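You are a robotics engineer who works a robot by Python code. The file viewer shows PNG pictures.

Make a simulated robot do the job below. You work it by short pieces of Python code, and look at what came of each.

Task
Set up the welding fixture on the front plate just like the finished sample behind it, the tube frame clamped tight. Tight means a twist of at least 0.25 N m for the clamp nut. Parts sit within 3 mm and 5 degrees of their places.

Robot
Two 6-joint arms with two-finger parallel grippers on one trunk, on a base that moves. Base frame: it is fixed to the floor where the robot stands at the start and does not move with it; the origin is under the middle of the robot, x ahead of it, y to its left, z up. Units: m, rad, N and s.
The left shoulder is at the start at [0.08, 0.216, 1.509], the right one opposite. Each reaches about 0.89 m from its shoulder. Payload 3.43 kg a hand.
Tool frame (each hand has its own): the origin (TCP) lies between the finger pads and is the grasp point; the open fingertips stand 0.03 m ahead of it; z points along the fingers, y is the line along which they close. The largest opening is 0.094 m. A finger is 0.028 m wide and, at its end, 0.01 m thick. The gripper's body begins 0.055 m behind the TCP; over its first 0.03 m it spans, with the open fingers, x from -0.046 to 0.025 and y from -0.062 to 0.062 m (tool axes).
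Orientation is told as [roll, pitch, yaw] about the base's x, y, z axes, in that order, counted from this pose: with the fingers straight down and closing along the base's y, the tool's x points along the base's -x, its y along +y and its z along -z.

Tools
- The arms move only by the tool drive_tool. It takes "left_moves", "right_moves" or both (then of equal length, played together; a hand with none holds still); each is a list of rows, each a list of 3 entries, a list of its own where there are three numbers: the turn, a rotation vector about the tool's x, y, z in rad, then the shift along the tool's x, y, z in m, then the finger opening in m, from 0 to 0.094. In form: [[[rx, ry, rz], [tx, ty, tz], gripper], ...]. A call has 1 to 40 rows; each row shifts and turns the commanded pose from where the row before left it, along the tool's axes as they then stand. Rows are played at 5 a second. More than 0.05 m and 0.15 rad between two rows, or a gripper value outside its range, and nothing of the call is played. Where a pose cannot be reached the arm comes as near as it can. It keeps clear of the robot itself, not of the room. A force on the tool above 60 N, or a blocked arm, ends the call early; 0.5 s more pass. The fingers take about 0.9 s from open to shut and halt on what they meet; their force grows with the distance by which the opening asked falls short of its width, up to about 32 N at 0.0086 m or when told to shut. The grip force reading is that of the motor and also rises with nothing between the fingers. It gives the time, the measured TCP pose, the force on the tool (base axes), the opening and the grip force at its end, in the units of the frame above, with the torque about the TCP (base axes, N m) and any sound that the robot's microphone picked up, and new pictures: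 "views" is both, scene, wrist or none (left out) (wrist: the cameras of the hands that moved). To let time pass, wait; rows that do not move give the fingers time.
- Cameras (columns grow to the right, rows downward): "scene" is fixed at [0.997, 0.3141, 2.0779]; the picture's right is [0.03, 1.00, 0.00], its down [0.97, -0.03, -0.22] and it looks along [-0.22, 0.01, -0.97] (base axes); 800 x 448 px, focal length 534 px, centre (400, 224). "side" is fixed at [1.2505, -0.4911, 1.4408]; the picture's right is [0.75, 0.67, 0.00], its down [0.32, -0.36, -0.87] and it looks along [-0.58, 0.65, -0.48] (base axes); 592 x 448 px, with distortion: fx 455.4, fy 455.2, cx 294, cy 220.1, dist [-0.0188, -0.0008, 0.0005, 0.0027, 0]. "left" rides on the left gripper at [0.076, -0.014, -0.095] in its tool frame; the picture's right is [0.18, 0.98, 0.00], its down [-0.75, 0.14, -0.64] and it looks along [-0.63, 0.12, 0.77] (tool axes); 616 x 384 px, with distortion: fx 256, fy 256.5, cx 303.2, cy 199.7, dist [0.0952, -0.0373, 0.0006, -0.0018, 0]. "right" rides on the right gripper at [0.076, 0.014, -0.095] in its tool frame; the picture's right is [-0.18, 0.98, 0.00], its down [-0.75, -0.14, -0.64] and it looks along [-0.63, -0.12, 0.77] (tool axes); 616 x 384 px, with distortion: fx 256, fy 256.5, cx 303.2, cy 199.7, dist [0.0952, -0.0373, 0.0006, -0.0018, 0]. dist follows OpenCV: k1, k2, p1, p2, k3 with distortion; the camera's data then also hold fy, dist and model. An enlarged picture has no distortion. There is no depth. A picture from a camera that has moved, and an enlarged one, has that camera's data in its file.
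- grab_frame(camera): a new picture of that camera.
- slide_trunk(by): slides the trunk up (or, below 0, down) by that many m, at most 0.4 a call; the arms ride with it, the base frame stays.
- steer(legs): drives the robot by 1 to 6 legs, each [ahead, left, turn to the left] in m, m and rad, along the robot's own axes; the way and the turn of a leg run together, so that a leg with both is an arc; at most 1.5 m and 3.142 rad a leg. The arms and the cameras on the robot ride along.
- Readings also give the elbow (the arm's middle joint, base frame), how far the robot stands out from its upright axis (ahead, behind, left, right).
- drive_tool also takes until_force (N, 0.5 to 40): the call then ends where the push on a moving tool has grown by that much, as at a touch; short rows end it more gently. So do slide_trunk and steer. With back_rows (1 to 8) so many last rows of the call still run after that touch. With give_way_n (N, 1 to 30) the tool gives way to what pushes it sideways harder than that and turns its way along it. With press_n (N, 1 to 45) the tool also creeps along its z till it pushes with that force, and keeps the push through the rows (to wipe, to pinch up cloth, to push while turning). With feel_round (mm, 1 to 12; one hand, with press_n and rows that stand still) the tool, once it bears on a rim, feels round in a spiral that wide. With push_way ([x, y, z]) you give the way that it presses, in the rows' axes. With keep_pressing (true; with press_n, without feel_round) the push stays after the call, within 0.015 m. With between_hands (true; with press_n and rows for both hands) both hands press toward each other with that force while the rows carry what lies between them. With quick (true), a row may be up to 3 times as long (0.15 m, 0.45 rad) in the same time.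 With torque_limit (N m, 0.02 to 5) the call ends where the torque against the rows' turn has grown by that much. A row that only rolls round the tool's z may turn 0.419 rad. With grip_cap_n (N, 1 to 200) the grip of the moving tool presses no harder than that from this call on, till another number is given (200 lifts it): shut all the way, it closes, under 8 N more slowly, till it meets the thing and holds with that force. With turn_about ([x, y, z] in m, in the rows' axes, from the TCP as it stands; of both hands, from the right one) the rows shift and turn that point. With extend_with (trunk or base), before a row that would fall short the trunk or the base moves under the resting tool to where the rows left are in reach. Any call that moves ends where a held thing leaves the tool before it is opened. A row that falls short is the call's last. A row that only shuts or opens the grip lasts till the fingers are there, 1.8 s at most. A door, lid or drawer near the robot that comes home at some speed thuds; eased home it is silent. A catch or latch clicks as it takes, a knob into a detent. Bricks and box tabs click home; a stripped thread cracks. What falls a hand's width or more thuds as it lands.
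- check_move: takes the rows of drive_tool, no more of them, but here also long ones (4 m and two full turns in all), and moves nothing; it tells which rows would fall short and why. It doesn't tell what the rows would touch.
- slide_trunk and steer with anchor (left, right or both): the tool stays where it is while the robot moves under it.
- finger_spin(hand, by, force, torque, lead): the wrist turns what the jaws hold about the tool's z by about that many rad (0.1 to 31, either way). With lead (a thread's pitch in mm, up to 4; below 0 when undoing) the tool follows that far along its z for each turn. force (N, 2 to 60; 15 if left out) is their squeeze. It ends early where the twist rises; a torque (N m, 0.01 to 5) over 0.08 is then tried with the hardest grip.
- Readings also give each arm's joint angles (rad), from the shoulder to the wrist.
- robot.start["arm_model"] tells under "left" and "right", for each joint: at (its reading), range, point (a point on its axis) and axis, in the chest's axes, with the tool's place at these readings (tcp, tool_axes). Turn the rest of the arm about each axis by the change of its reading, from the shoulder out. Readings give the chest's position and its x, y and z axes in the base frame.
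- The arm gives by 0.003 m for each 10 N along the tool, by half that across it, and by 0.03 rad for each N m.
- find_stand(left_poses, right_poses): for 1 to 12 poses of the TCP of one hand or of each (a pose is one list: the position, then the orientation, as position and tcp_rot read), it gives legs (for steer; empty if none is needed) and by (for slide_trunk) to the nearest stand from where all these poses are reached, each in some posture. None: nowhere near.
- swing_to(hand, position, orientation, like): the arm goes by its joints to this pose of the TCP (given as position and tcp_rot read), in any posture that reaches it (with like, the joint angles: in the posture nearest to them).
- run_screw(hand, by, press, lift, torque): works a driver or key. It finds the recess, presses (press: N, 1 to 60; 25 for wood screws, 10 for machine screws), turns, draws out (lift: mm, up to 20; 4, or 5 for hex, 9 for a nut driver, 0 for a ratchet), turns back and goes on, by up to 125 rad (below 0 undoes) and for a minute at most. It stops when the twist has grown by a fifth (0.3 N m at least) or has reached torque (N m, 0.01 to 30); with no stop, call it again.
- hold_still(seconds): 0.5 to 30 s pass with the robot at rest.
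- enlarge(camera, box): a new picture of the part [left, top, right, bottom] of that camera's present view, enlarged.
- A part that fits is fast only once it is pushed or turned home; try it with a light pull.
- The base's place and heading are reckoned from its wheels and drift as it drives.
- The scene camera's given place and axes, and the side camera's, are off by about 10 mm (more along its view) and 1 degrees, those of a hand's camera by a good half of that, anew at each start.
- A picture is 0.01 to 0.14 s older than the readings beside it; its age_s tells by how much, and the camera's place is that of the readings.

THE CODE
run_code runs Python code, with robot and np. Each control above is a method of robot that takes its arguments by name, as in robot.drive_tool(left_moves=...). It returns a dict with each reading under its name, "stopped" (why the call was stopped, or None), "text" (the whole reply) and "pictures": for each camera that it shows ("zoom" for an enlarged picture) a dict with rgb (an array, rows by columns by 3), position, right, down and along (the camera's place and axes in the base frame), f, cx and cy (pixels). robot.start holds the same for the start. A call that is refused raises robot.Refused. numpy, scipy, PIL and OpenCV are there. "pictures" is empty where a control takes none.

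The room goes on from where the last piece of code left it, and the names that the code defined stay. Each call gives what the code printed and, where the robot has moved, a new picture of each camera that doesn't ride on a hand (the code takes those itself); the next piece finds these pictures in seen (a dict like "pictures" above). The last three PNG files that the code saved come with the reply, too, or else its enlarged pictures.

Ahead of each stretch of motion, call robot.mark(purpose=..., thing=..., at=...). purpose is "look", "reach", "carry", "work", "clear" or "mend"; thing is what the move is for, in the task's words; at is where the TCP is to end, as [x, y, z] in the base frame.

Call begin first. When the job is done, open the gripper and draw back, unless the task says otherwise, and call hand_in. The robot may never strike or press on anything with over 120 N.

Request:
begin()

```text
The code runs in /workdir/runs/start0.
clock: 0.0
left_position: [0.623, 0.2291, 1.1251]
left_tcp_rot: [-0.001, -0.001, 0.0]
left_force: [0.3, -0.3, -0.5]
left_wrist_torque: [-0.02, -0.02, 0.02]
left_width: 0.0941
left_grasp_force: 0.1
left_joint angles: [0.024, 0.614, 0.0, 1.384, 0.0, -1.998, -0.024]
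left_elbow: [0.3202, 0.2205, 1.2344]
right_position: [0.5186, -0.2675, 0.9993]
right_tcp_rot: [0.001, -0.001, 0.0]
right_force: [0.3, -0.2, -0.3]
right_wrist_torque: [0.04, 0.01, -0.02]
right_width: 0.0941
right_grasp_force: 0.1
right_joint angles: [0.117, 0.243, 0.0, 1.567, 0.0, -1.81, -0.117]
right_elbow: [0.2019, -0.2271, 1.1663]
trunk travel left (down, up): [-0.84, 0.0]
robot x, y, heading: [0.0016, 0.002, -0.004]
stands out: [0.67, 0.332, 0.304, 0.329]
chest position: [0.0, -0.0001, 1.5082]
chest axes: [[1.0, 0.0, -0.0003], [0.0, 1.0, 0.0], [0.0003, 0.0, 1.0]]
at 0 s; pictures: scene, side
```

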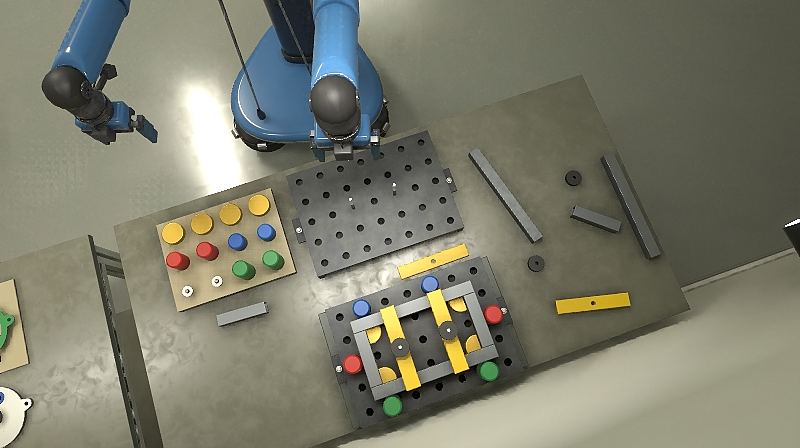

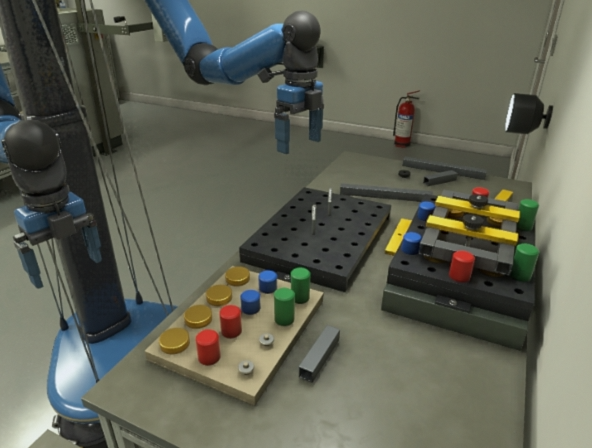

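```python
import json
print(robot.start.keys())
for k,v in robot.start.items():
    if k not in('pictures',): print(k, v)
for c,p in robot.start['pictures'].items():
    print(c,{k:(v if k!='rgb' else v.shape) for k,v in p.items()})
r=robot.enlarge(camera='scene',box=[310,240,540,440])
r=robot.enlarge(camera='scene',box=[270,120,490,290])
r=robot.enlarge(camera='scene',box=[140,170,310,340])
print(r['text'])
```

```text
dict_keys(['stopped', 'text', 'clock', 'left_position', 'left_tcp_rot', 'left_force', 'left_wrist_torque', 'left_width', 'left_grasp_force', 'left_joint angles', 'left_elbow', 'right_position', 'right_tcp_rot', 'right_force', 'right_wrist_torque', 'right_width', 'right_grasp_force', 'right_joint angles', 'right_elbow', 'trunk travel left (down, up)', 'robot x, y, heading', 'stands out', 'chest position', 'chest axes', 'pictures', 'arm_model'])
stopped None
text clock: 0.0
left_position: [0.623, 0.2291, 1.1251]
left_tcp_rot: [-0.001, -0.001, 0.0]
left_force: [0.3, -0.3, -0.5]
left_wrist_torque: [-0.02, -0.02, 0.02]
left_width: 0.0941
left_grasp_force: 0.1
left_joint angles: [0.024, 0.614, 0.0, 1.384, 0.0, -1.998, -0.024]
left_elbow: [0.3202, 0.2205, 1.2344]
right_position: [0.5186, -0.2675, 0.9993]
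right_tcp_rot: [0.001, -0.001, 0.0]
right_force: [0.3, -0.2, -0.3]
right_wrist_torque: [0.04, 0.01, -0.02]
right_width: 0.0941
right_grasp_force: 0.1
right_joint angles: [0.117, 0.243, 0.0, 1.567, 0.0, -1.81, -0.117]
right_elbow: [0.2019, -0.2271, 1.1663]
trunk travel left (down, up): [-0.84, 0.0]
robot x, y, heading: [0.0016, 0.002, -0.004]
stands out: [0.67, 0.332, 0.304, 0.329]
chest position: [0.0, -0.0001, 1.5082]
chest axes: [[1.0, 0.0, -0.0003], [0.0, 1.0, 0.0], [0.0003, 0.0, 1.0]]
clock 0.0
left_position [0.623, 0.2291, 1.1251]
left_tcp_rot [-0.001, -0.001, 0.0]
left_force [0.3, -0.3, -0.5]
left_wrist_torque [-0.02, -0.02, 0.02]
left_width 0.0941
left_grasp_force 0.1
left_joint angles [0.024, 0.614, 0.0, 1.384, 0.0, -1.998, -0.024]
left_elbow [0.3202, 0.2205, 1.2344]
right_position [0.5186, -0.2675, 0.9993]
right_tcp_rot [0.001, -0.001, 0.0]
right_force [0.3, -0.2, -0.3]
right_wrist_torque [0.04, 0.01, -0.02]
right_width 0.0941
right_grasp_force 0.1
right_joint angles [0.117, 0.243, 0.0, 1.567, 0.0, -1.81, -0.117]
right_elbow [0.2019, -0.2271, 1.1663]
trunk travel left (down, up) [-0.84, 0.0]
robot x, y, heading [0.0016, 0.002, -0.004]
stands out [0.67, 0.332, 0.304, 0.329]
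chest position [0.0, -0.0001, 1.5082]
chest axes [[1.0, 0.0, -0.0003], [0.0, 1.0, 0.0], [0.0003, 0.0, 1.0]]
arm_model {'left': {'at': [0.02461, 0.6147, 0.0, 1.38387, 0.0, -1.99858, -0.02443], 'range': [[-1.8675, 1.8675], [-1.15192, 2.16421], [0.0, 0.0], [0.03491, 2.56563], [-2.86234, 2.86234], [-2.00713, 2.00713], [-3.00197, 3.00197]], 'point': [[0.0796, 0.2156, 0.1021], [0.0796, 0.2156, 0.0002], [0.1423, 0.2172, -0.0886], [0.3189, 0.2215, -0.2744], [0.4267, 0.2242, -0.2659], [0.623, 0.229, -0.1763], [0.6231, 0.229, -0.2463]], 'axis': [[-0.0003, 0.0, 1.0], [0.0245, -0.9997, 0.0], [0.0, 0.0, 0.0], [0.0245, -0.9997, 0.0], [-0.9095, -0.0223, -0.4152], [0.0246, -0.9997, 0.0], [-0.0003, 0.0, 1.0]], 'slides': [False, False, False, False, False, False, False], 'tcp': [0.6231, 0.229, -0.3813], 'tool_axes': [[-1.0, 0.0, -0.0003], [0.0, 1.0, 0.0], [0.0003, 0.0, -1.0]]}, 'right': {'at': [0.11659, 0.24278, 0.0, 1.56731, 0.0, -1.80991, -0.11659], 'range': [[-1.8675, 1.8675], [-1.15192, 2.16421], [0.0, 0.0], [0.03491, 2.56563], [-2.86234, 2.86234], [-2.00713, 2.00713], [-3.00197, 3.00197]], 'point': [[0.0796, -0.2156, 0.1021], [0.0796, -0.2156, 0.0002], [0.1056, -0.2187, -0.1053], [0.2019, -0.2299, -0.3427], [0.3086, -0.2424, -0.3545], [0.517, -0.2669, -0.3033], [0.517, -0.2669, -0.3733]], 'axis': [[0.0003, 0.0, -1.0], [-0.1164, -0.9932, 0.0], [0.0, 0.0, 0.0], [-0.1164, -0.9932, 0.0], [0.9649, -0.1131, 0.2372], [-0.1164, -0.9932, 0.0], [0.0003, -0.0001, -1.0]], 'slides': [False, False, False, False, False, False, False], 'tcp': [0.5171, -0.2669, -0.5083], 'tool_axes': [[-1.0, 0.0, -0.0003], [0.0, 1.0, -0.0001], [0.0003, -0.0001, -1.0]]}}
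scene {'position': array([0.997 , 0.3141, 2.0779]), 'right': array([0.0321, 0.9995, 0.    ]), 'down': array([ 0.9744, -0.0313, -0.2226]), 'along': array([-0.2225,  0.0071, -0.9749]), 'f': 533.9, 'cx': 400.0, 'cy': 224.0, 'age_s': 0.083, 'rgb': (448, 800, 3)}
right {'position': array([ 0.4424, -0.2524,  1.0957]), 'right': array([1.831e-01, 9.831e-01, 1.000e-04]), 'down': array([ 0.7549, -0.1406,  0.6406]), 'along': array([ 0.6298, -0.1172, -0.7679]), 'f': 256.0, 'cx': 303.2, 'cy': 199.7, 'fy': 256.5, 'dist': array([ 0.0952, -0.0373,  0.0006, -0.0018,  0.    ]), 'model': 'radial', 'age_s': 0.03, 'rgb': (384, 616, 3)}
left {'position': array([0.5481, 0.2152, 1.2206]), 'right': array([-0.1838,  0.983 ,  0.0011]), 'down': array([0.7531, 0.1402, 0.6428]), 'along': array([ 0.6317,  0.119 , -0.766 ]), 'f': 256.0, 'cx': 303.2, 'cy': 199.7, 'fy': 256.5, 'dist': array([ 0.0952, -0.0373,  0.0006, -0.0018,  0.    ]), 'model': 'radial', 'age_s': 0.03, 'rgb': (384, 616, 3)}
side {'position': array([ 1.2505, -0.4911,  1.4408]), 'right': array([0.7462, 0.6657, 0.    ]), 'down': array([ 0.3228, -0.3619, -0.8745]), 'along': array([-0.5822,  0.6526, -0.4849]), 'f': 455.4, 'cx': 294.0, 'cy': 220.1, 'fy': 455.2, 'dist': array([-0.0188, -0.0008,  0.0005,  0.0027,  0.    ]), 'model': 'radial', 'age_s': 0.071, 'rgb': (448, 592, 3)}
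2.64 times; it has an f, cx and cy of its own
at 0 s; pictures: 002_zoom.png, 003_zoom.png, 004_zoom.png
```

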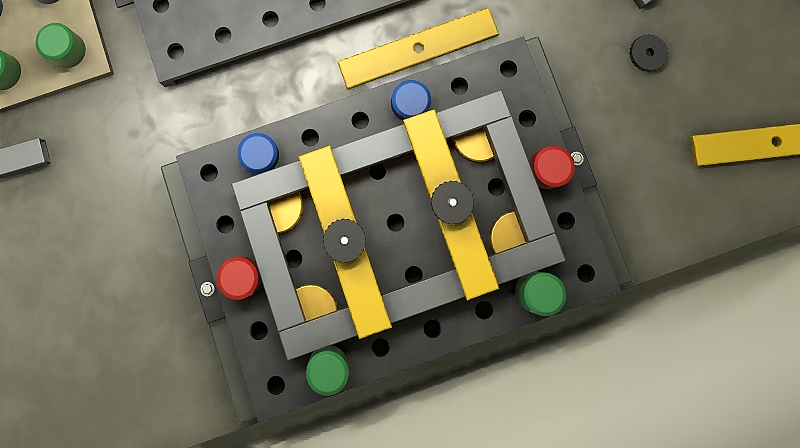

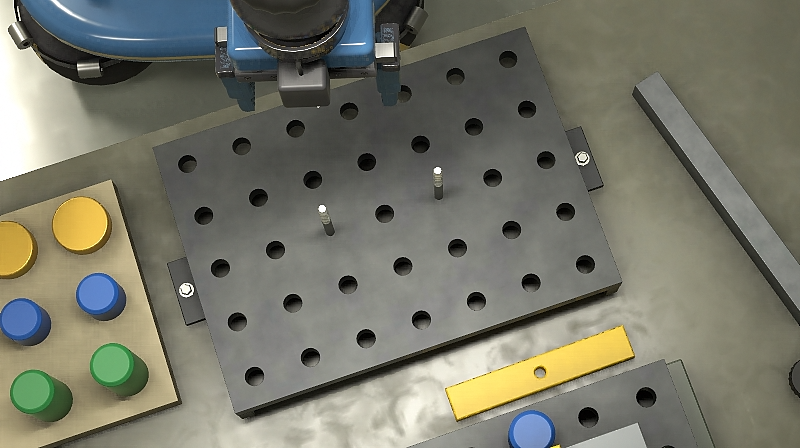

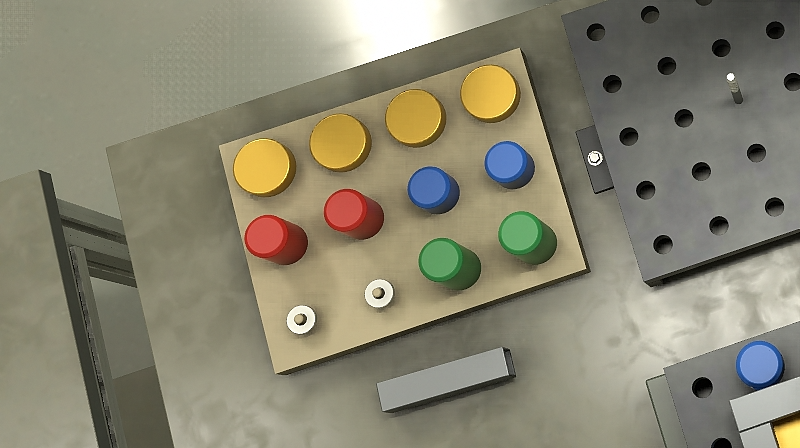

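```python
r=robot.enlarge(camera='side',box=[380,170,560,330])
r=robot.enlarge(camera='side',box=[140,250,350,410])
r=robot.enlarge(camera='scene',box=[450,130,690,330])
```

```text
at 0 s; pictures: 005_zoom.png, 006_zoom.png, 007_zoom.png
```

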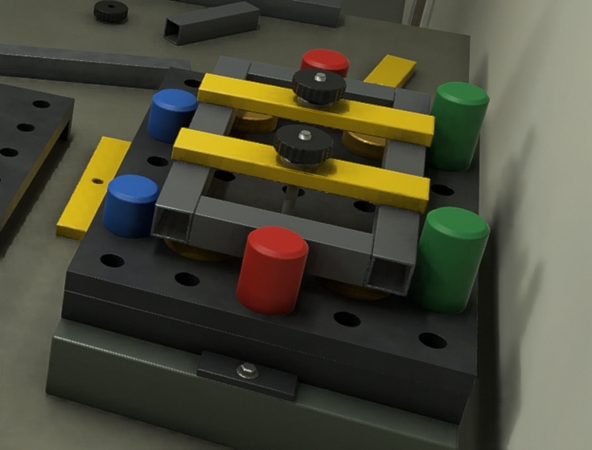

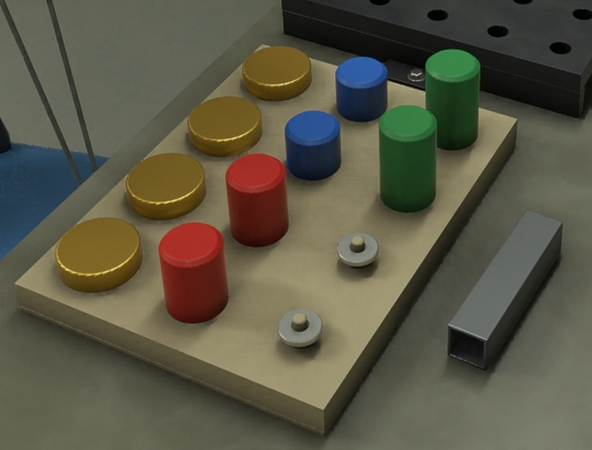

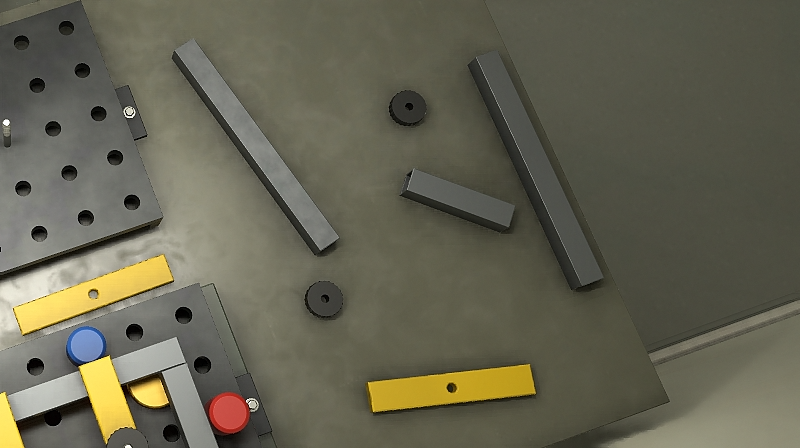

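```python
from PIL import Image
r=robot.enlarge(camera='side',box=[430,180,530,250])
Image.fromarray(r['pictures']['zoom']['rgb']).save('a.png')
r=robot.grab_frame(camera='left'); Image.fromarray(r['pictures']['left']['rgb']).save('b.png')
r=robot.enlarge(camera='side',box=[230,140,520,300]); Image.fromarray(r['pictures']['zoom']['rgb']).save('c.png')
```

```text
at 0 s; pictures: a.png, b.png, c.png
```

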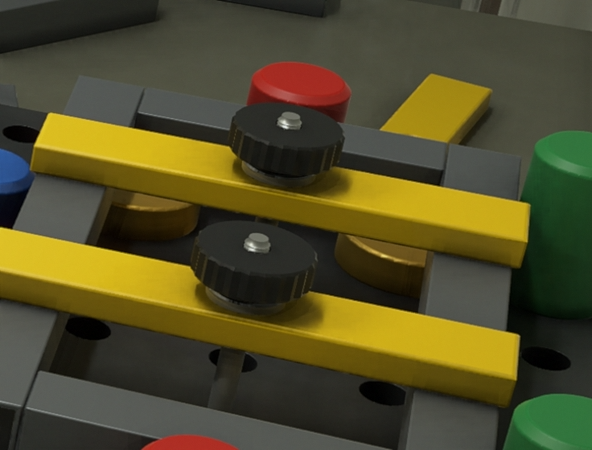

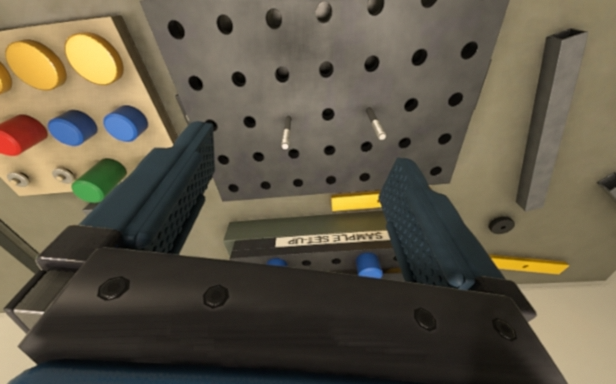

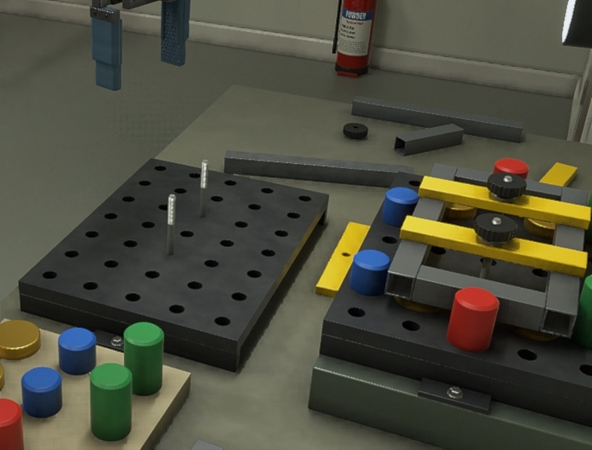

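```python
import time, cv2, os
from scipy.spatial.transform import Rotation as Rot
from scipy.optimize import least_squares
np.set_printoptions(precision=4,suppress=True,linewidth=150)
def zoom(cam,box):
    return robot.enlarge(camera=cam,box=[float(b) for b in box])['pictures']['zoom']
z=zoom('scene',[300,150,434,225])
print({k:(v if k!='rgb' else v.shape) for k,v in z.items()})
z=zoom('side',[300,150,398,224])
print({k:(v if k!='rgb' else v.shape) for k,v in z.items()})
z=zoom('left',[200,50,400,175])
print({k:(v if k!='rgb' else v.shape) for k,v in z.items()})
print(os.listdir('.'))
```

```text
{'position': array([0.997 , 0.3141, 2.0779]), 'right': array([0.0321, 0.9995, 0.    ]), 'down': array([ 0.9744, -0.0313, -0.2226]), 'along': array([-0.2225,  0.0071, -0.9749]), 'f': 3187.6, 'cx': 597.0, 'cy': 441.9, 'age_s': 0.083, 'rgb': (448, 800, 3)}
{'position': array([ 1.2505, -0.4911,  1.4408]), 'right': array([0.7462, 0.6657, 0.    ]), 'down': array([ 0.3228, -0.3619, -0.8745]), 'along': array([-0.5822,  0.6526, -0.4849]), 'f': 2752.6, 'cx': -36.2, 'cy': 425.6, 'age_s': 0.071, 'rgb': (450, 592, 3)}
{'position': array([0.5481, 0.2152, 1.2206]), 'right': array([-0.1838,  0.983 ,  0.0011]), 'down': array([0.7531, 0.1402, 0.6428]), 'along': array([ 0.6317,  0.119 , -0.766 ]), 'f': 799.8, 'cx': 316.8, 'cy': 457.7, 'age_s': 0.03, 'rgb': (385, 616, 3)}
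['now.json', '.link', '.new', 'a.png', '.mark', 'c.png', '.shown', 'printed.txt', 'pics', 'b.png']
at 0 s; pictures: 011_zoom.png, 012_zoom.png, 013_zoom.png
```

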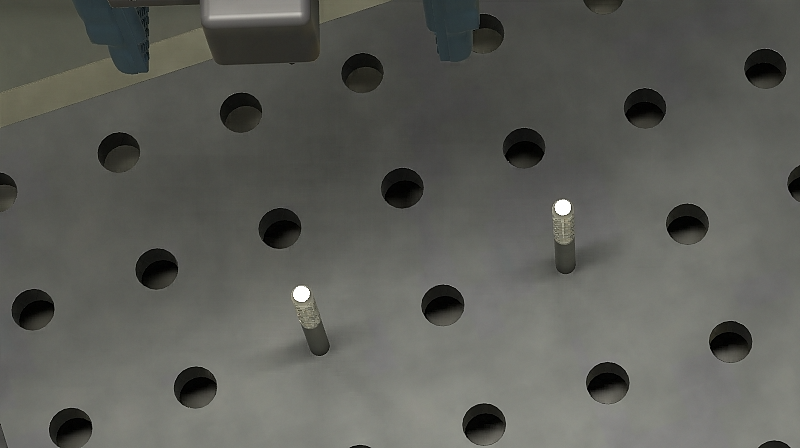

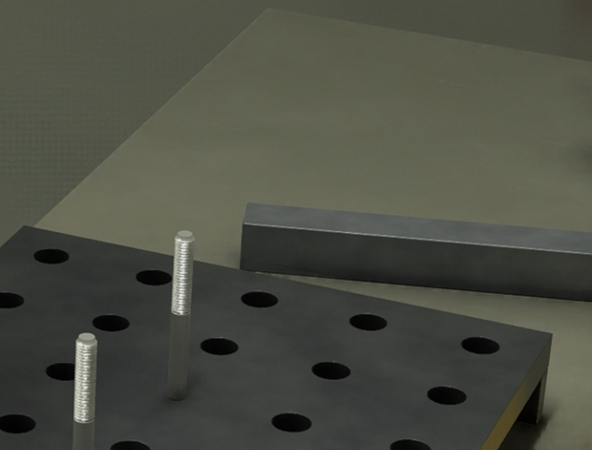

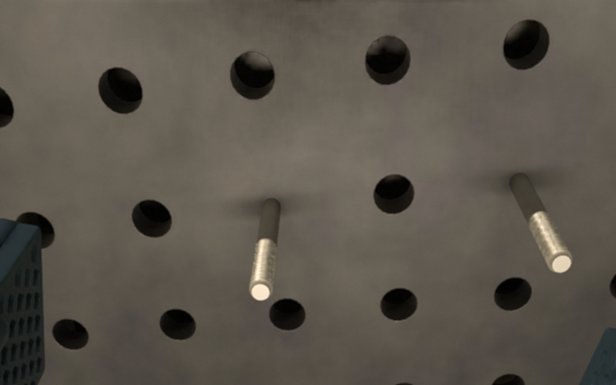

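```python
SZ={'scene':(800,448),'side':(592,448),'left':(616,384),'right':(616,384)}
def mosaic(cam,box,k=6):
    W,H=SZ[cam]; tw,th=W/k,H/k
    l,t,r,b=box
    nx=max(1,int(np.ceil((r-l-tw)/(tw*0.88)))+1); ny=max(1,int(np.ceil((b-t-th)/(th*0.88)))+1)
    xs=np.linspace(l,max(l,r-tw),nx); ys=np.linspace(t,max(t,b-th),ny)
    tiles=[zoom(cam,[x,y,min(W,x+tw),min(H,y+th)]) for y in ys for x in xs]
    f0=robot.start['pictures'][cam]['f']; F=f0*k
    u0=min(-z['cx']/z['f'] for z in tiles); u1=max((z['rgb'].shape[1]-z['cx'])/z['f'] for z in tiles)
    v0=min(-z['cy']/z['f'] for z in tiles); v1=max((z['rgb'].shape[0]-z['cy'])/z['f'] for z in tiles)
    MW,MH=int((u1-u0)*F),int((v1-v0)*F); cx,cy=-u0*F,-v0*F
    out=np.zeros((MH,MW,3),np.uint8)
    for z in tiles:
        s=F/z['f']
        M=np.array([[s,0,cx-s*z['cx']+0.5*s-0.5],[0,s,cy-s*z['cy']+0.5*s-0.5]])
        w=cv2.warpAffine(z['rgb'],M,(MW,MH),flags=cv2.INTER_LINEAR)
        m=cv2.warpAffine(np.full(z['rgb'].shape[:2],255,np.uint8),M,(MW,MH),flags=cv2.INTER_LINEAR)>254
        out[m]=w[m]
    z=tiles[0]
    return dict(rgb=out,f=F,cx=cx-0.5,cy=cy-0.5,position=z['position'],right=z['right'],down=z['down'],along=z['along'],cam=cam)
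t0=time.time()
S0=mosaic('scene',[60,60,700,440])
D0=mosaic('side',[0,80,560,420])
L0=mosaic('left',[0,0,616,290],k=3)
print(time.time()-t0,S0['rgb'].shape,D0['rgb'].shape,L0['rgb'].shape)
def save(m,name,box=None,s=1.0):
    im=m['rgb'] if isinstance(m,dict) else m
    if box is not None: im=im[box[1]:box[3],box[0]:box[2]]
    if s!=1: im=cv2.resize(im,None,fx=s,fy=s,interpolation=cv2.INTER_AREA if s<1 else cv2.INTER_CUBIC)
    Image.fromarray(im).save(name)
save(S0,'S0.png',s=0.4); save(D0,'D0.png',s=0.45); save(L0,'L0.png',s=0.8)
import pickle; pickle.dump((S0,D0,L0),open('m0.pkl','wb'))
```

```text
58.705063343048096 (2280, 3840, 3) (2077, 3399, 3) (844, 1776, 3)
at 0 s; pictures: S0.png, D0.png, L0.png
```

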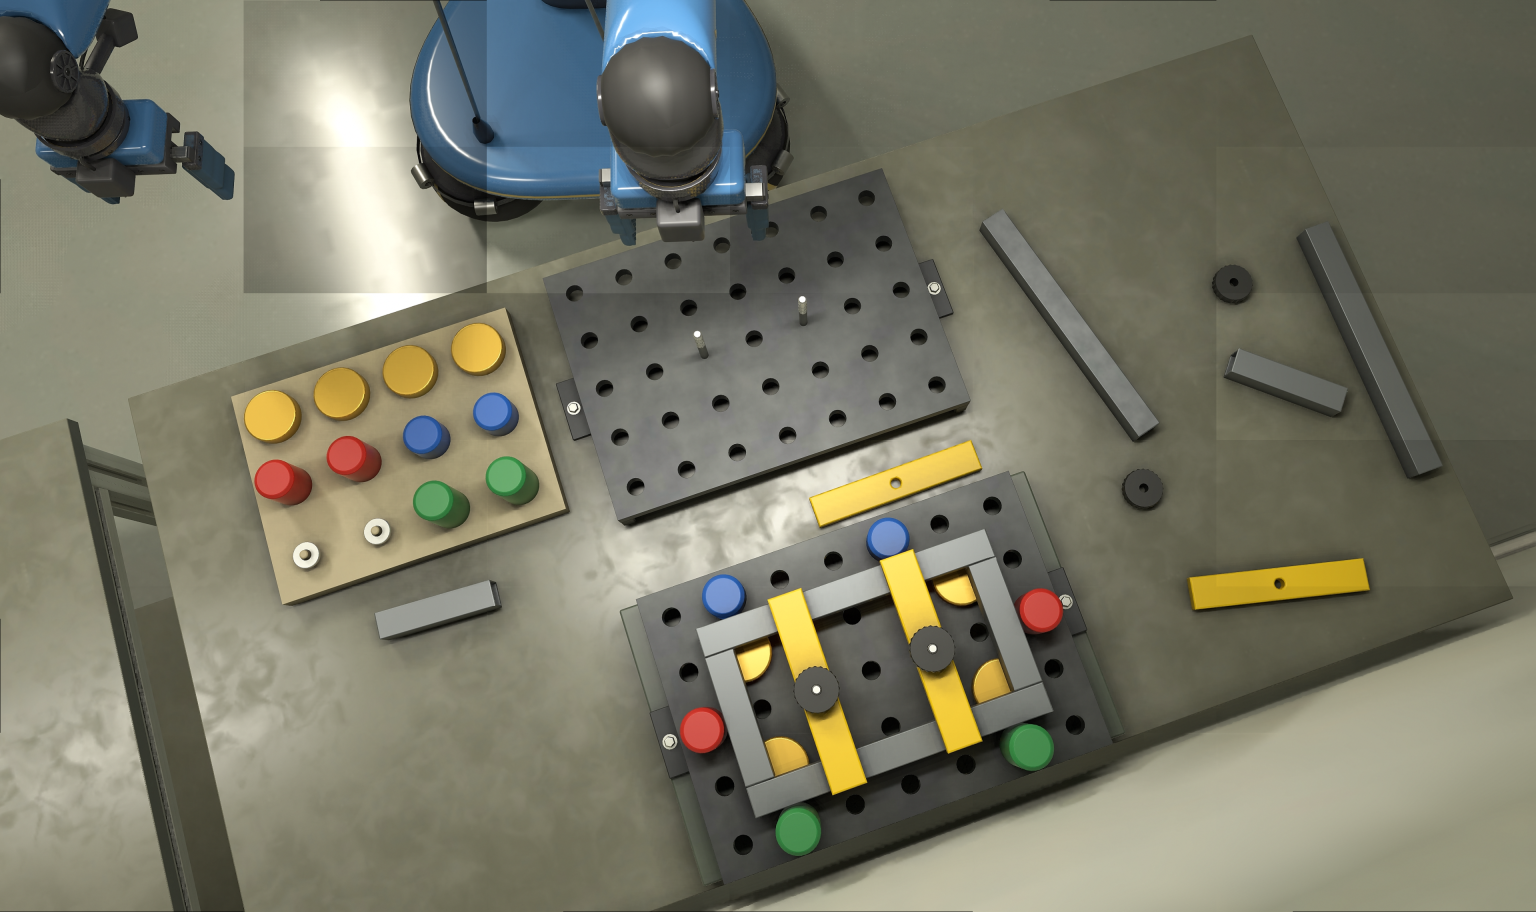

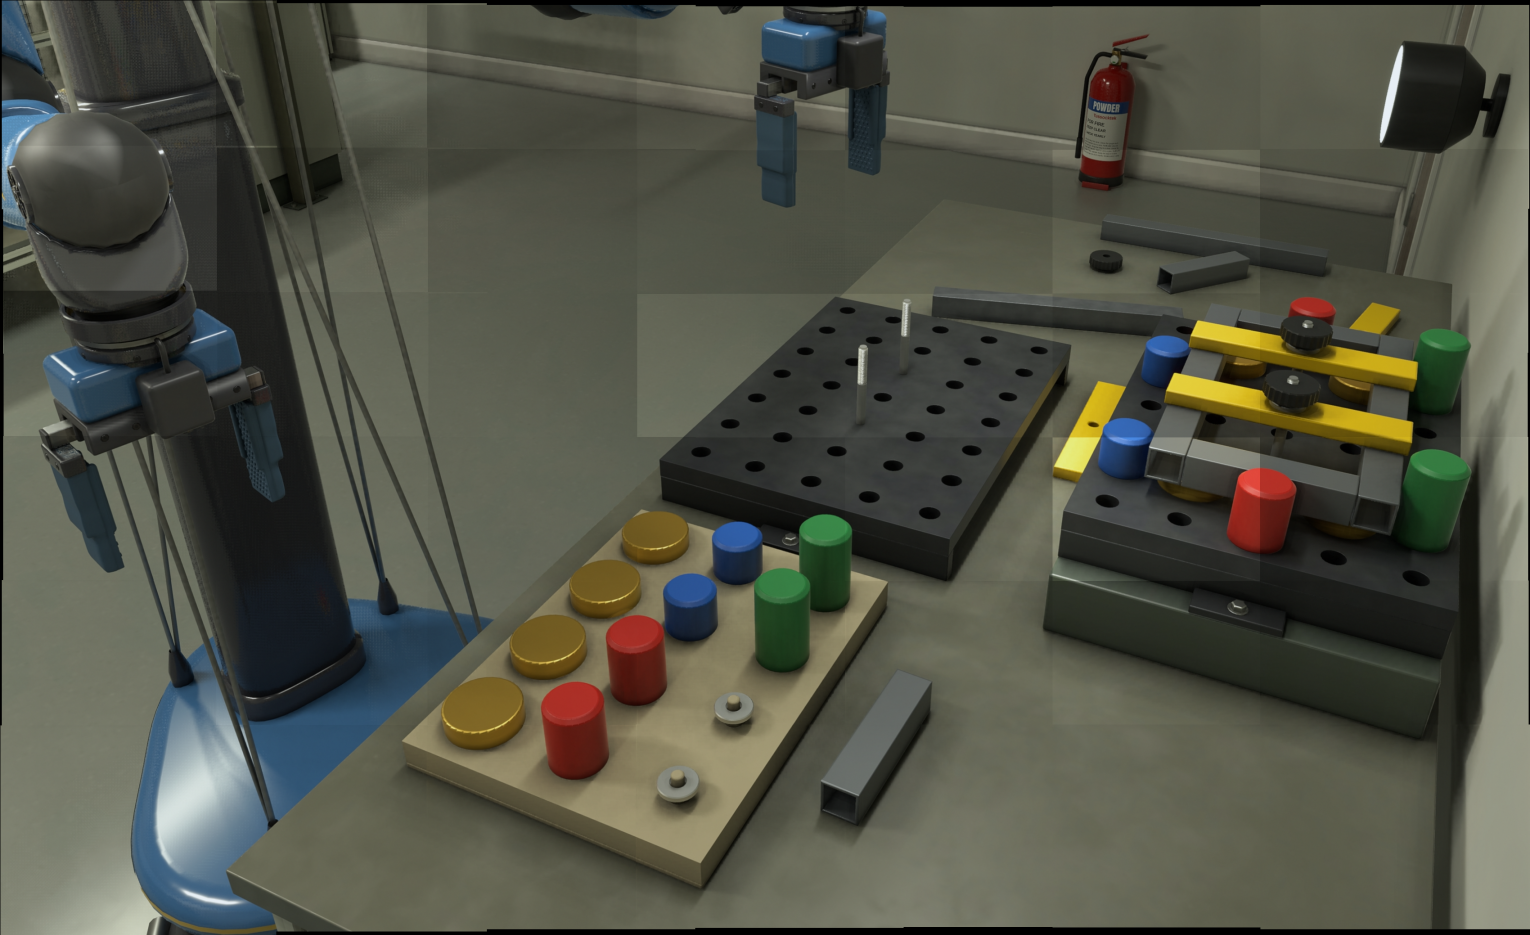

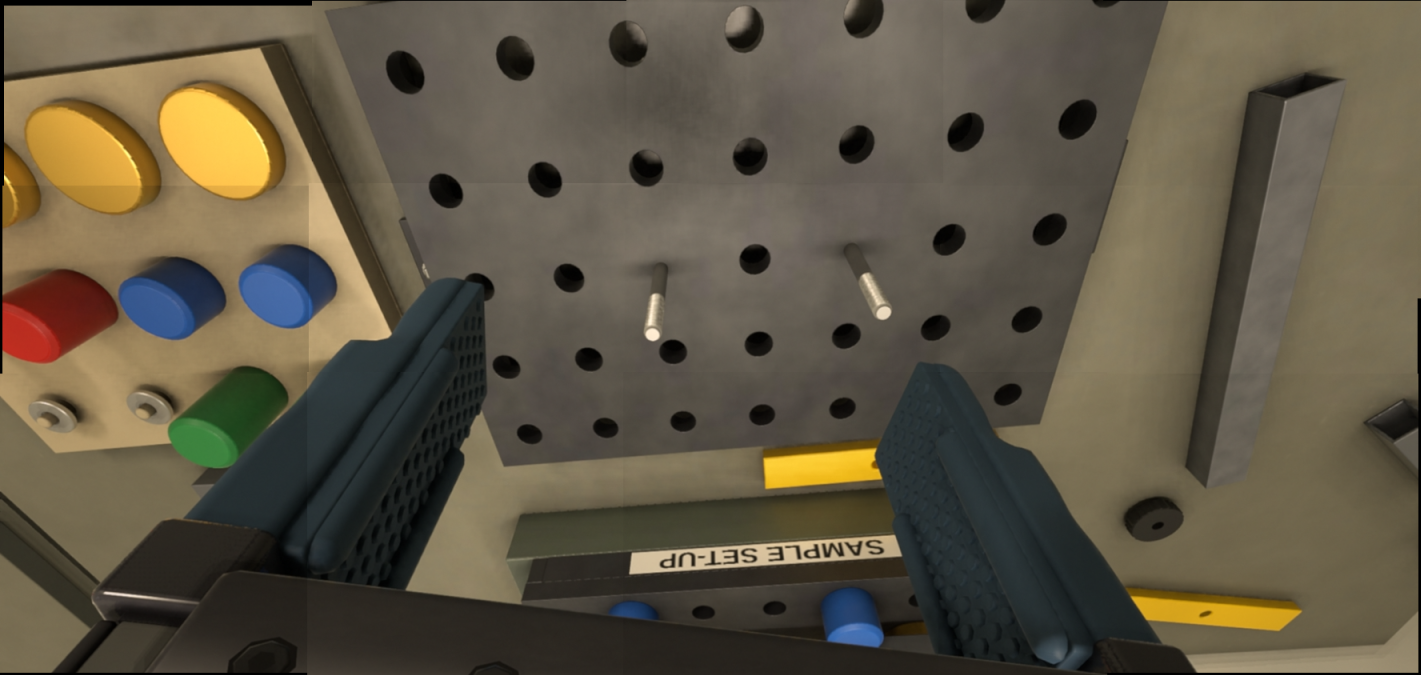

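```python
from scipy.ndimage import map_coordinates, gaussian_filter
def Rc(m):
    R=np.array([m['right'],m['down'],m['along']]).T
    U,_,V=np.linalg.svd(R); return U@V
def proj(m,P):
    P=np.asarray(P,float); q=(P-m['position'])@Rc(m)
    return np.stack([m['cx']+m['f']*q[...,0]/q[...,2],m['cy']+m['f']*q[...,1]/q[...,2]],-1)
def ray(m,uv):
    uv=np.asarray(uv,float)
    d=np.stack([(uv[...,0]-m['cx'])/m['f'],(uv[...,1]-m['cy'])/m['f'],np.ones(uv.shape[:-1])],-1)@Rc(m).T
    return d/np.linalg.norm(d,axis=-1,keepdims=True)
def back(m,uv,z):
    d=ray(m,uv); t=(z-m['position'][2])/d[...,2]
    return m['position']+d*t[...,None]
def tri(*obs):
    A=np.zeros((3,3));b=np.zeros(3)
    for m,uv in obs:
        d=ray(m,uv); M=np.eye(3)-np.outer(d,d); A+=M; b+=M@m['position']
    p=np.linalg.solve(A,b)
    return p,[np.linalg.norm(np.cross(p-m['position'],ray(m,uv))) for m,uv in obs]
def Hap(H,p):
    p=np.asarray(p,float); q=np.concatenate([p,np.ones(p.shape[:-1]+(1,))],-1)@H.T
    return q[...,:2]/q[...,2:]
def gray(m):
    if 'g' not in m: m['g']=gaussian_filter(np.log(m['rgb'].astype(np.float32).mean(2)+8),0.7)
    return m['g']
def fit_hole(m,fn,c,r,span=0.35,sign=1,n=72,g=None):
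    # fn maps plane pts to pixels
    if g is None: g=gray(m)
    c=np.array(c,float)
    for it in range(3):
        sp=span if it==0 else span*0.5
        a=np.linspace(0,2*np.pi,n,endpoint=False); rs=np.linspace(r*(1-sp),r*(1+sp),61)
        dirs=np.stack([np.cos(a),np.sin(a)],-1)
        uv=fn(c+dirs[:,None,:]*rs[None,:,None])
        v=map_coordinates(g,[uv[...,1],uv[...,0]],order=1,mode='nearest')
        v=np.exp(v)
        d=np.gradient(gaussian_filter(v,(0,1.5)),axis=1)*sign if sign else np.abs(np.gradient(gaussian_filter(v,(0,1.5)),axis=1))
        k=d.argmax(1); w=d.max(1)
        pts=c+dirs*rs[k][:,None]
        ok=(k>0)&(k<60)&(w>0.15*np.median(w))
        if ok.sum()<10: return c,r,9
        s=least_squares(lambda x:np.linalg.norm(pts[ok]-x[:2],axis=1)-x[2],[*c,r],loss='cauchy',f_scale=r*0.02)
        c=s.x[:2]; r=s.x[2]
    res=np.abs(np.linalg.norm(pts-c,axis=1)-r)
    return c,r,np.percentile(res,75)/r
def grid_obs(m,pairs,s,skip=()):
    H,_=cv2.findHomography(np.array([p[0] for p in pairs],float),np.array([p[1] for p in pairs],float)/s)
    for rep in range(2):
        out={}
        for i in range(7):
            for j in range(5):
                if (i,j) in skip or (i,j) in((2,2),(4,2)): continue
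                uv=Hap(H,[i,j])
                if not(20<uv[0]<m['rgb'].shape[1]-20 and 20<uv[1]<m['rgb'].shape[0]-20): continue
                c,r,e=fit_hole(m,lambda p:Hap(H,p),(i,j),0.165)
                if e<0.04 and 0.15<r<0.18: out[(i,j)]=(Hap(H,c),r,e)
        H,_=cv2.findHomography(np.array(list(out.keys()),float),np.array([v[0] for v in out.values()]))
    res=np.array([Hap(H,k)-v[0] for k,v in out.items()])
    print(len(out),'rms px',res.std(),'max',np.abs(res).max(),'r',np.mean([v[1] for v in out.values()]))
    return {k:v[0] for k,v in out.items()}
oS=grid_obs(S0,[((0,0),(574,293)),((6,0),(866,198)),((0,4),(636,487)),((6,4),(937,385))],0.4)
oD=grid_obs(D0,[((0,0),(701,452)),((6,0),(847,310)),((0,4),(929,513)),((6,4),(1039,350))],0.45)
oL=grid_obs(L0,[((0,0),(405,72)),((6,1),(1077,119)),((0,4),(529,434)),((6,4),(1007,394))],0.8)
oS2=grid_obs(S0,[((0,0),(671,615)),((6,0),(992,505)),((0,4),(743,844)),((6,4),(1075,724))],0.4)
print(oS2.keys())
for k in [(0,0),(0,4),(6,4),(6,1),(3,2)]:
    if k in oS and k in oD and k in oL: print(k,tri((S0,oS[k]),(D0,oD[k])),tri((S0,oS[k]),(D0,oD[k]),(L0,oL[k])))
```

```text
32 rms px 0.05468610590871286 max 0.1281713647485958 r 0.167877046164389
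31 rms px 0.08662972141860362 max 0.22155790920874097 r 0.16386488470124125
28 rms px 0.06850041775624612 max 0.19202963660046635 r 0.164245239336515
18 rms px 0.1083998934052316 max 0.2515963959194778 r 0.1669348672971524
dict_keys([(0, 0), (0, 1), (0, 3), (0, 4), (1, 2), (2, 0), (2, 4), (3, 0), (3, 2), (3, 3), (3, 4), (4, 4), (5, 0), (5, 2), (6, 0), (6, 1), (6, 3), (6, 4)])
(0, 0) (array([0.6187, 0.0917, 0.9024]), [np.float64(0.004747772571157897), np.float64(0.0047477725711579)]) (array([0.6159, 0.0937, 0.8989]), [np.float64(0.00552046355271056), np.float64(0.005095128007704332), np.float64(0.0026313824155096235)])
(0, 4) (array([0.8076, 0.1505, 0.8992]), [np.float64(0.004069775029358132), np.float64(0.004069775029358368)]) (array([0.8081, 0.1516, 0.8997]), [np.float64(0.0033254455373435683), np.float64(0.004989566231373949), np.float64(0.0022192460662641667)])
(6, 4) (array([0.7215, 0.4362, 0.8999]), [np.float64(0.0020364744403529823), np.float64(0.002036474440352635)]) (array([0.7211, 0.4389, 0.9017]), [np.float64(0.0032726372517602), np.float64(0.003737309725862748), np.float64(0.005159677658614877)])
(3, 2) (array([0.67  , 0.2639, 0.9012]), [np.float64(0.003388785011183773), np.float64(0.003388785011183709)]) (array([0.6686, 0.2667, 0.8998]), [np.float64(0.004140795500759384), np.float64(0.003946532768764135), np.float64(0.003450949558979431)])
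at 0 s; pictures: none, as the robot has not moved
```

```python
def corr(m,x):
    # correction: rotation vector in base axes, shift
    o={k:v for k,v in m.items()}
    R=Rot.from_rotvec(x[:3]).as_matrix()@Rc(m)
    o['position']=m['position']+x[3:6]; o['right'],o['down'],o['along']=R.T
    return o
def gridP(pl,ij,pitch=0.05):
    ij=np.asarray(ij,float); th=pl[3]
    U=np.array([-np.sin(th),np.cos(th),0]); V=np.array([np.cos(th),np.sin(th),0])
    return pl[:3]+(ij[...,0:1]-3)*pitch*U+(ij[...,1:2]-2)*pitch*V
def res(x):
    cs=[corr(S0,x[0:6]),corr(D0,x[6:12]),corr(L0,x[12:18])]
    r=[]
    for m,o in zip(cs,(oS,oD,oL)):
        r.append(((proj(m,gridP(x[18:22],list(o.keys()),x[26]))-np.array(list(o.values())))/0.15).ravel())
    r.append(((proj(cs[0],gridP(x[22:26],list(oS2.keys()),x[26]))-np.array(list(oS2.values())))/0.15).ravel())
    r+= [x[0:3]/0.012,x[3:6]/0.008,x[6:9]/0.012,x[9:12]/0.008,x[12:15]/0.007,x[15:18]/0.004]
    return np.concatenate(r)
x0=np.zeros(27); x0[18:22]=[0.67,0.265,0.9,0.3]; x0[22:26]=[0.92,0.36,0.95,0.3]; x0[26]=0.05
s=least_squares(res,x0,x_scale=0.01); xb=s.x
print(xb[:18].reshape(3,6),xb[18:22],xb[22:26],xb[26],np.std(s.fun[:-18])*0.15)
print(np.sqrt(np.diag(np.linalg.inv(s.jac.T@s.jac))))
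save(D0,'a.png',[1620,0,2040,500],2)
save(D0,'b.png',[60,760,700,1300],1.7)
save(S0,'c.png',[1460,380,1960,640],2.5)
```

```text
[[-0.0028  0.0029 -0.0083 -0.003   0.0007  0.0071]
 [ 0.0038 -0.0068  0.0043 -0.0036  0.0032 -0.0003]
 [-0.0102  0.0137  0.0011  0.0017 -0.001  -0.0017]] [0.6638 0.2653 0.9006 0.2916] [0.9794 0.36   0.9511 0.2916] 0.04993763048176518 0.08721030400040226
[0.0005 0.0005 0.0045 0.0038 0.0037 0.0055 0.0001 0.0002 0.0045 0.0054 0.0056 0.0033 0.0003 0.0004 0.0045 0.0035 0.0034 0.0035 0.0034 0.0034 0.0046
 0.0045 0.0038 0.0038 0.0044 0.0045 0.0003]
at 0 s; pictures: a.png, b.png, c.png
```

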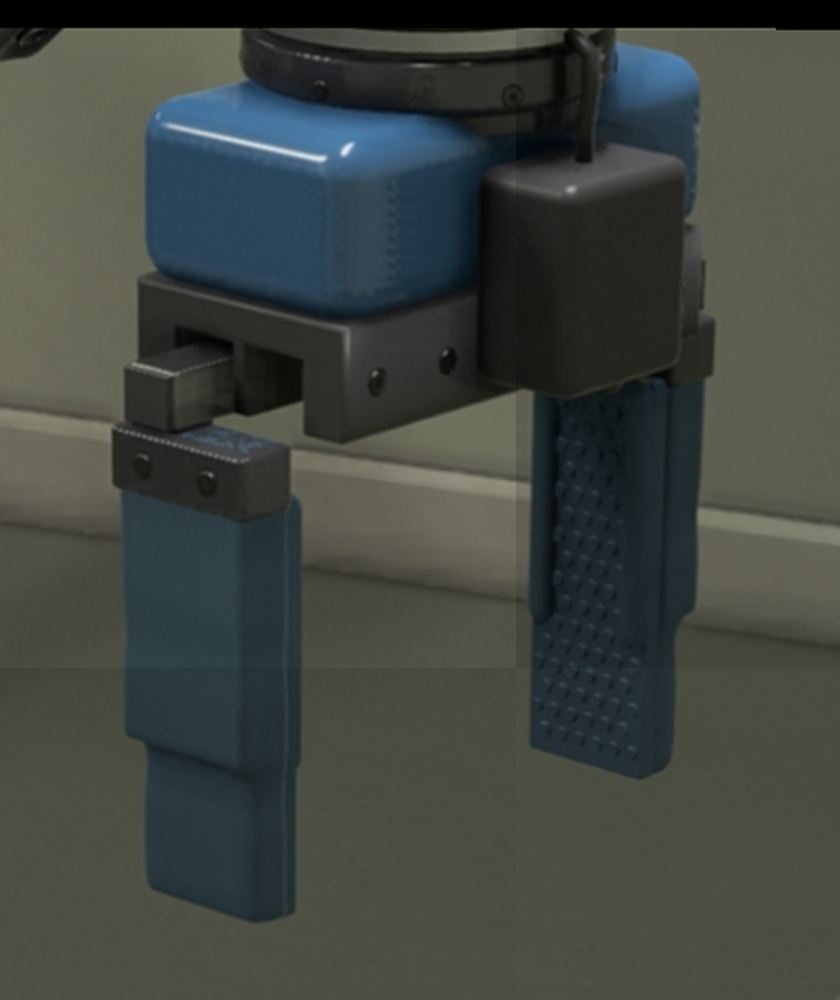

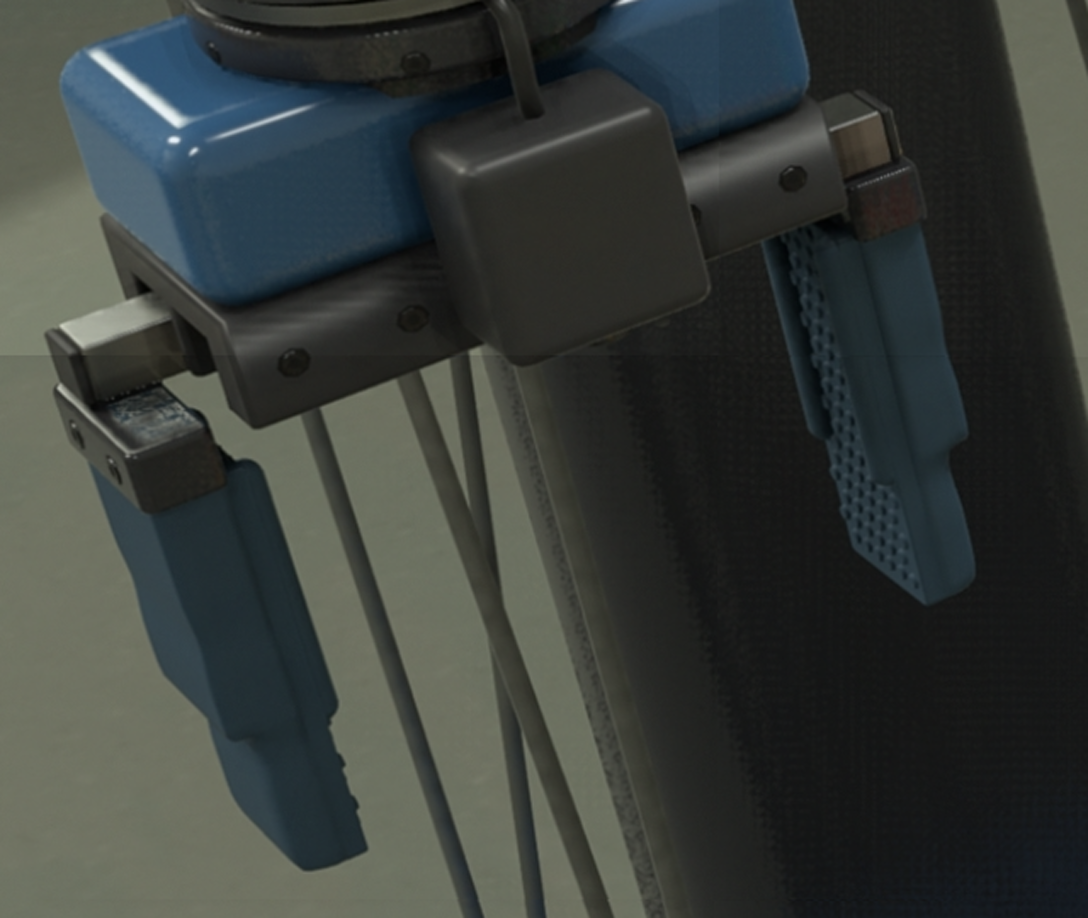

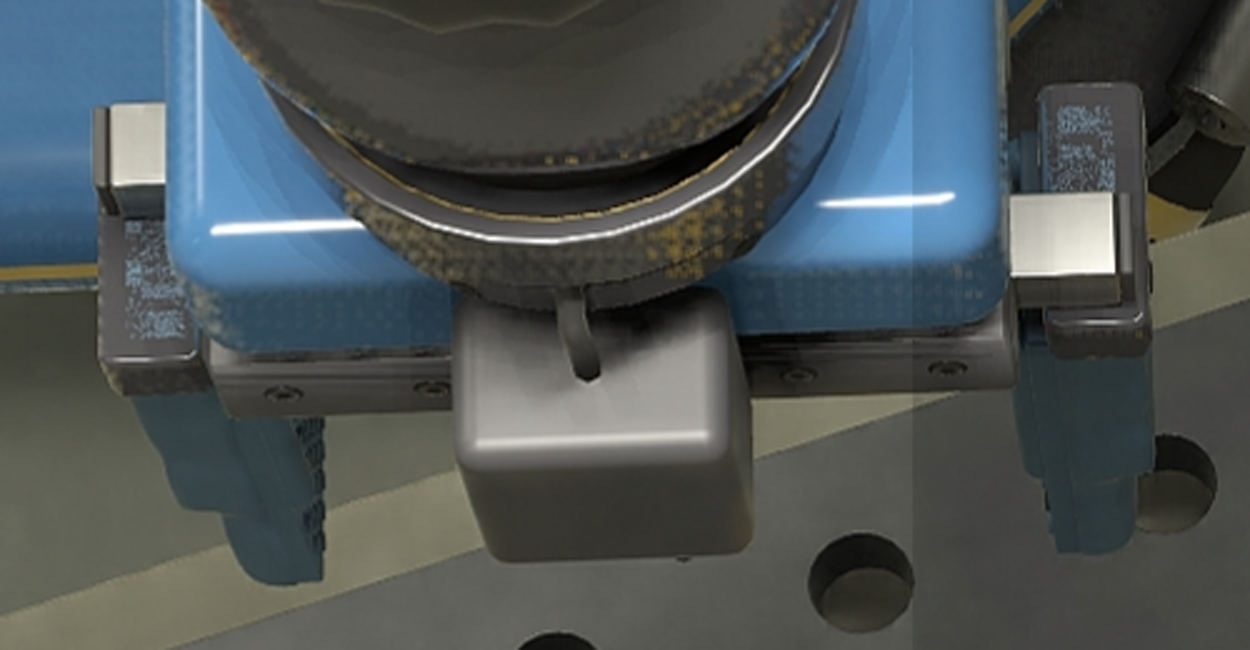

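```python
save(S0,'a.png',[60,220,620,540],2.5)
```

```text
at 0 s; pictures: a.png
```

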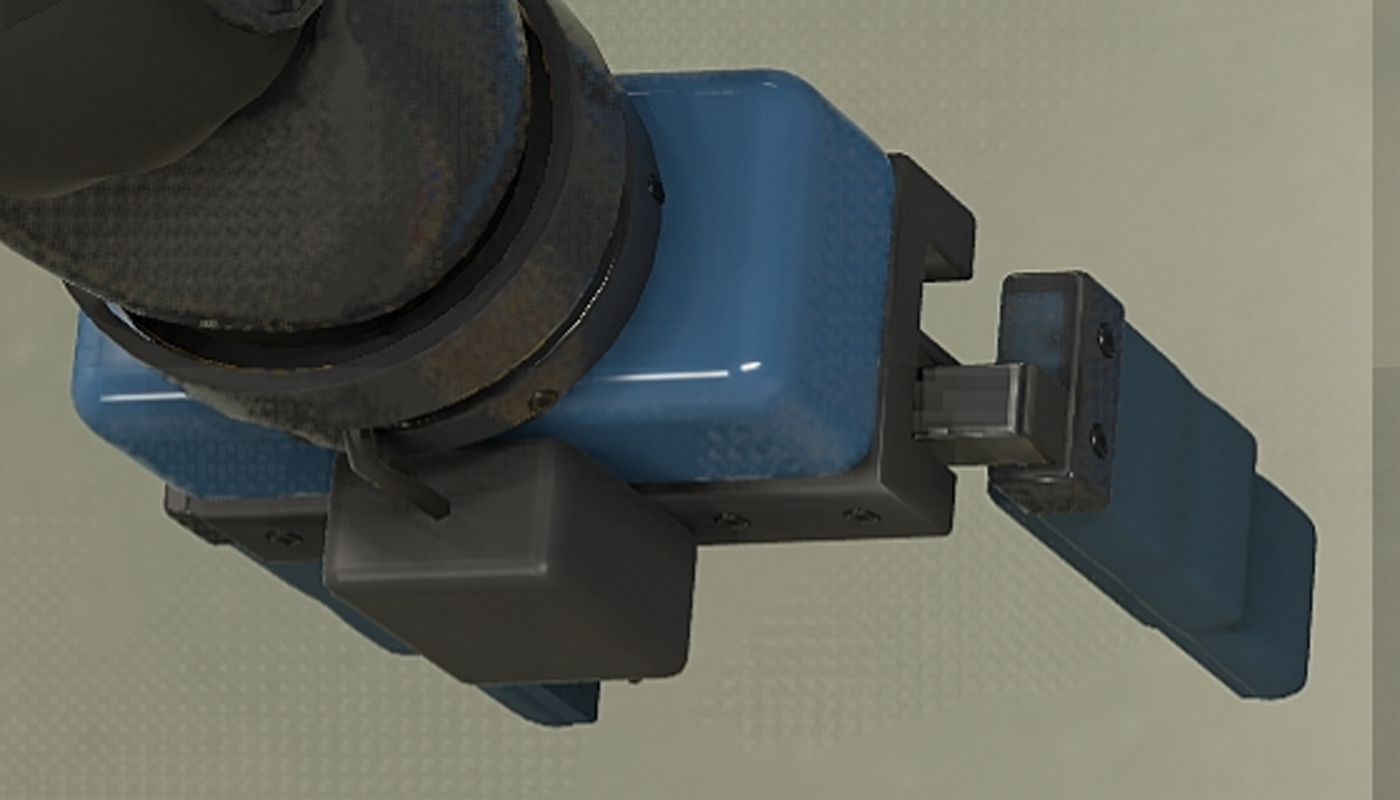

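```python
R0=np.diag([-1.,1,-1])
def Rtool(rpy): return Rot.from_euler('xyz',rpy).as_matrix()@R0
def rpy_of(R): return Rot.from_matrix(R@R0.T).as_euler('xyz')
st=robot.start
PH={h:(np.array(st[h+'_position']),Rtool(st[h+'_tcp_rot'])) for h in('left','right')}
def px(o,s,p): return np.array(o)+(np.array(p)+0.5)/s-0.5
F=[]
def add(ci,h,o,s,d):
    for k,p in d.items(): F.append((ci,h,k,px(o,s,p)))
add(1,'left',(1620,0),2,{('t',-1,1):(530,747),('t',1,1):(641,779),('t',1,-1):(295,911),('a',-1):(377,381),('b',-1):(447,360)})
add(1,'right',(60,760),1.7,{('t',-1,1):(855,549),('t',1,1):(927,605),('t',1,-1):(368,850),('a',-1):(293,362),('b',-1):(412,318),('a',1):(793,178)})
add(0,'left',(1460,380),2.5,{('t',1,-1):(321,580),('t',1,1):(1057,551),('a',-1):(283,394),('b',-1):(432,389),('b',1):(797,375),('a',1):(947,370)})
add(0,'right',(60,220),2.5,{('t',1,-1):(597,720),('t',1,1):(1243,697),('a',-1):(284,539),('b',1):(731,520),('a',1):(860,516)})
def featP(k,g):
    if k[0]=='t': return np.array([-k[1]*g[0],k[2]*g[1],g[2]])
    return np.array([g[3],k[1]*(g[4] if k[0]=='a' else g[5]),g[6]])
def res2(x):
    r=[res(x[:27]),[(x[26]-0.05)/1e-5]]
    cs=[corr(S0,x[0:6]),corr(D0,x[6:12])]; g=x[27:34]
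    r.append([(g[2]-0.03)/0.0005])
    for ci,h,k,uv in F:
        p,R=PH[h]; r.append((proj(cs[ci],p+R@featP(k,g))-uv)/1.0)
    return np.concatenate(r)
s=least_squares(res2,np.r_[xb,0.011,0.047,0.03,-0.02,0.04,0.02,-0.06],x_scale=0.01); xc=s.x
print(xc[:18].reshape(3,6),xc[18:22],xc[22:26],xc[26],xc[27:])
print(np.sqrt(np.diag(np.linalg.inv(s.jac.T@s.jac))))
for f,r in zip(F,s.fun[-2*len(F):].reshape(-1,2)): print(f[:3],r)
```

```text
[[-0.0042  0.0032 -0.0047 -0.0016  0.005   0.0064]
 [ 0.0038 -0.0067  0.0076  0.0004  0.0055 -0.0016]
 [-0.0102  0.0137  0.0044  0.0024 -0.0001 -0.0033]] [0.6645 0.2666 0.8985 0.2949] [0.9803 0.3627 0.9488 0.2952] 0.05000650778978847 [ 0.0133  0.0478  0.03   -0.0242  0.0394  0.0217 -0.0642]
[0.0003 0.0005 0.0004 0.0006 0.0004 0.0006 0.0001 0.0002 0.0004 0.0004 0.0003 0.0005 0.0003 0.0004 0.0004 0.0003 0.0002 0.0005 0.0002 0.0001 0.0005
 0.0004 0.0003 0.0002 0.0006 0.0004 0.     0.0002 0.0001 0.0005 0.0003 0.0001 0.0001 0.0005]
(1, 'left', ('t', -1, 1)) [0.6958 0.7937]
(1, 'left', ('t', 1, 1)) [-0.5838  1.0006]
(1, 'left', ('t', 1, -1)) [-1.1584  1.5183]
(1, 'left', ('a', -1)) [-0.3178  1.4795]
(1, 'left', ('b', -1)) [-0.3577  1.6825]
(1, 'right', ('t', -1, 1)) [-0.0283 -1.4231]
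(1, 'right', ('t', 1, 1)) [-0.0136 -0.7751]
(1, 'right', ('t', 1, -1)) [ 0.0664 -0.8021]
(1, 'right', ('a', -1)) [-0.2777 -0.7695]
(1, 'right', ('b', -1)) [-0.5933 -0.5627]
(1, 'right', ('a', 1)) [-0.5915 -0.7875]
(0, 'left', ('t', 1, -1)) [ 1.5102 -0.3564]
(0, 'left', ('t', 1, 1)) [0.5604 0.6798]
(0, 'left', ('a', -1)) [ 0.9901 -0.0469]
(0, 'left', ('b', -1)) [ 1.0677 -0.1883]
(0, 'left', ('b', 1)) [1.0521 0.1736]
(0, 'left', ('a', 1)) [0.6912 0.0336]
(0, 'right', ('t', 1, -1)) [-0.7957  0.6608]
(0, 'right', ('t', 1, 1)) [-1.0539  0.4272]
(0, 'right', ('a', -1)) [-0.9857 -0.1261]
(0, 'right', ('b', 1)) [-1.0103  0.954 ]
(0, 'right', ('a', 1)) [-0.7577  0.6629]
at 0 s; pictures: none, as the robot has not moved
```

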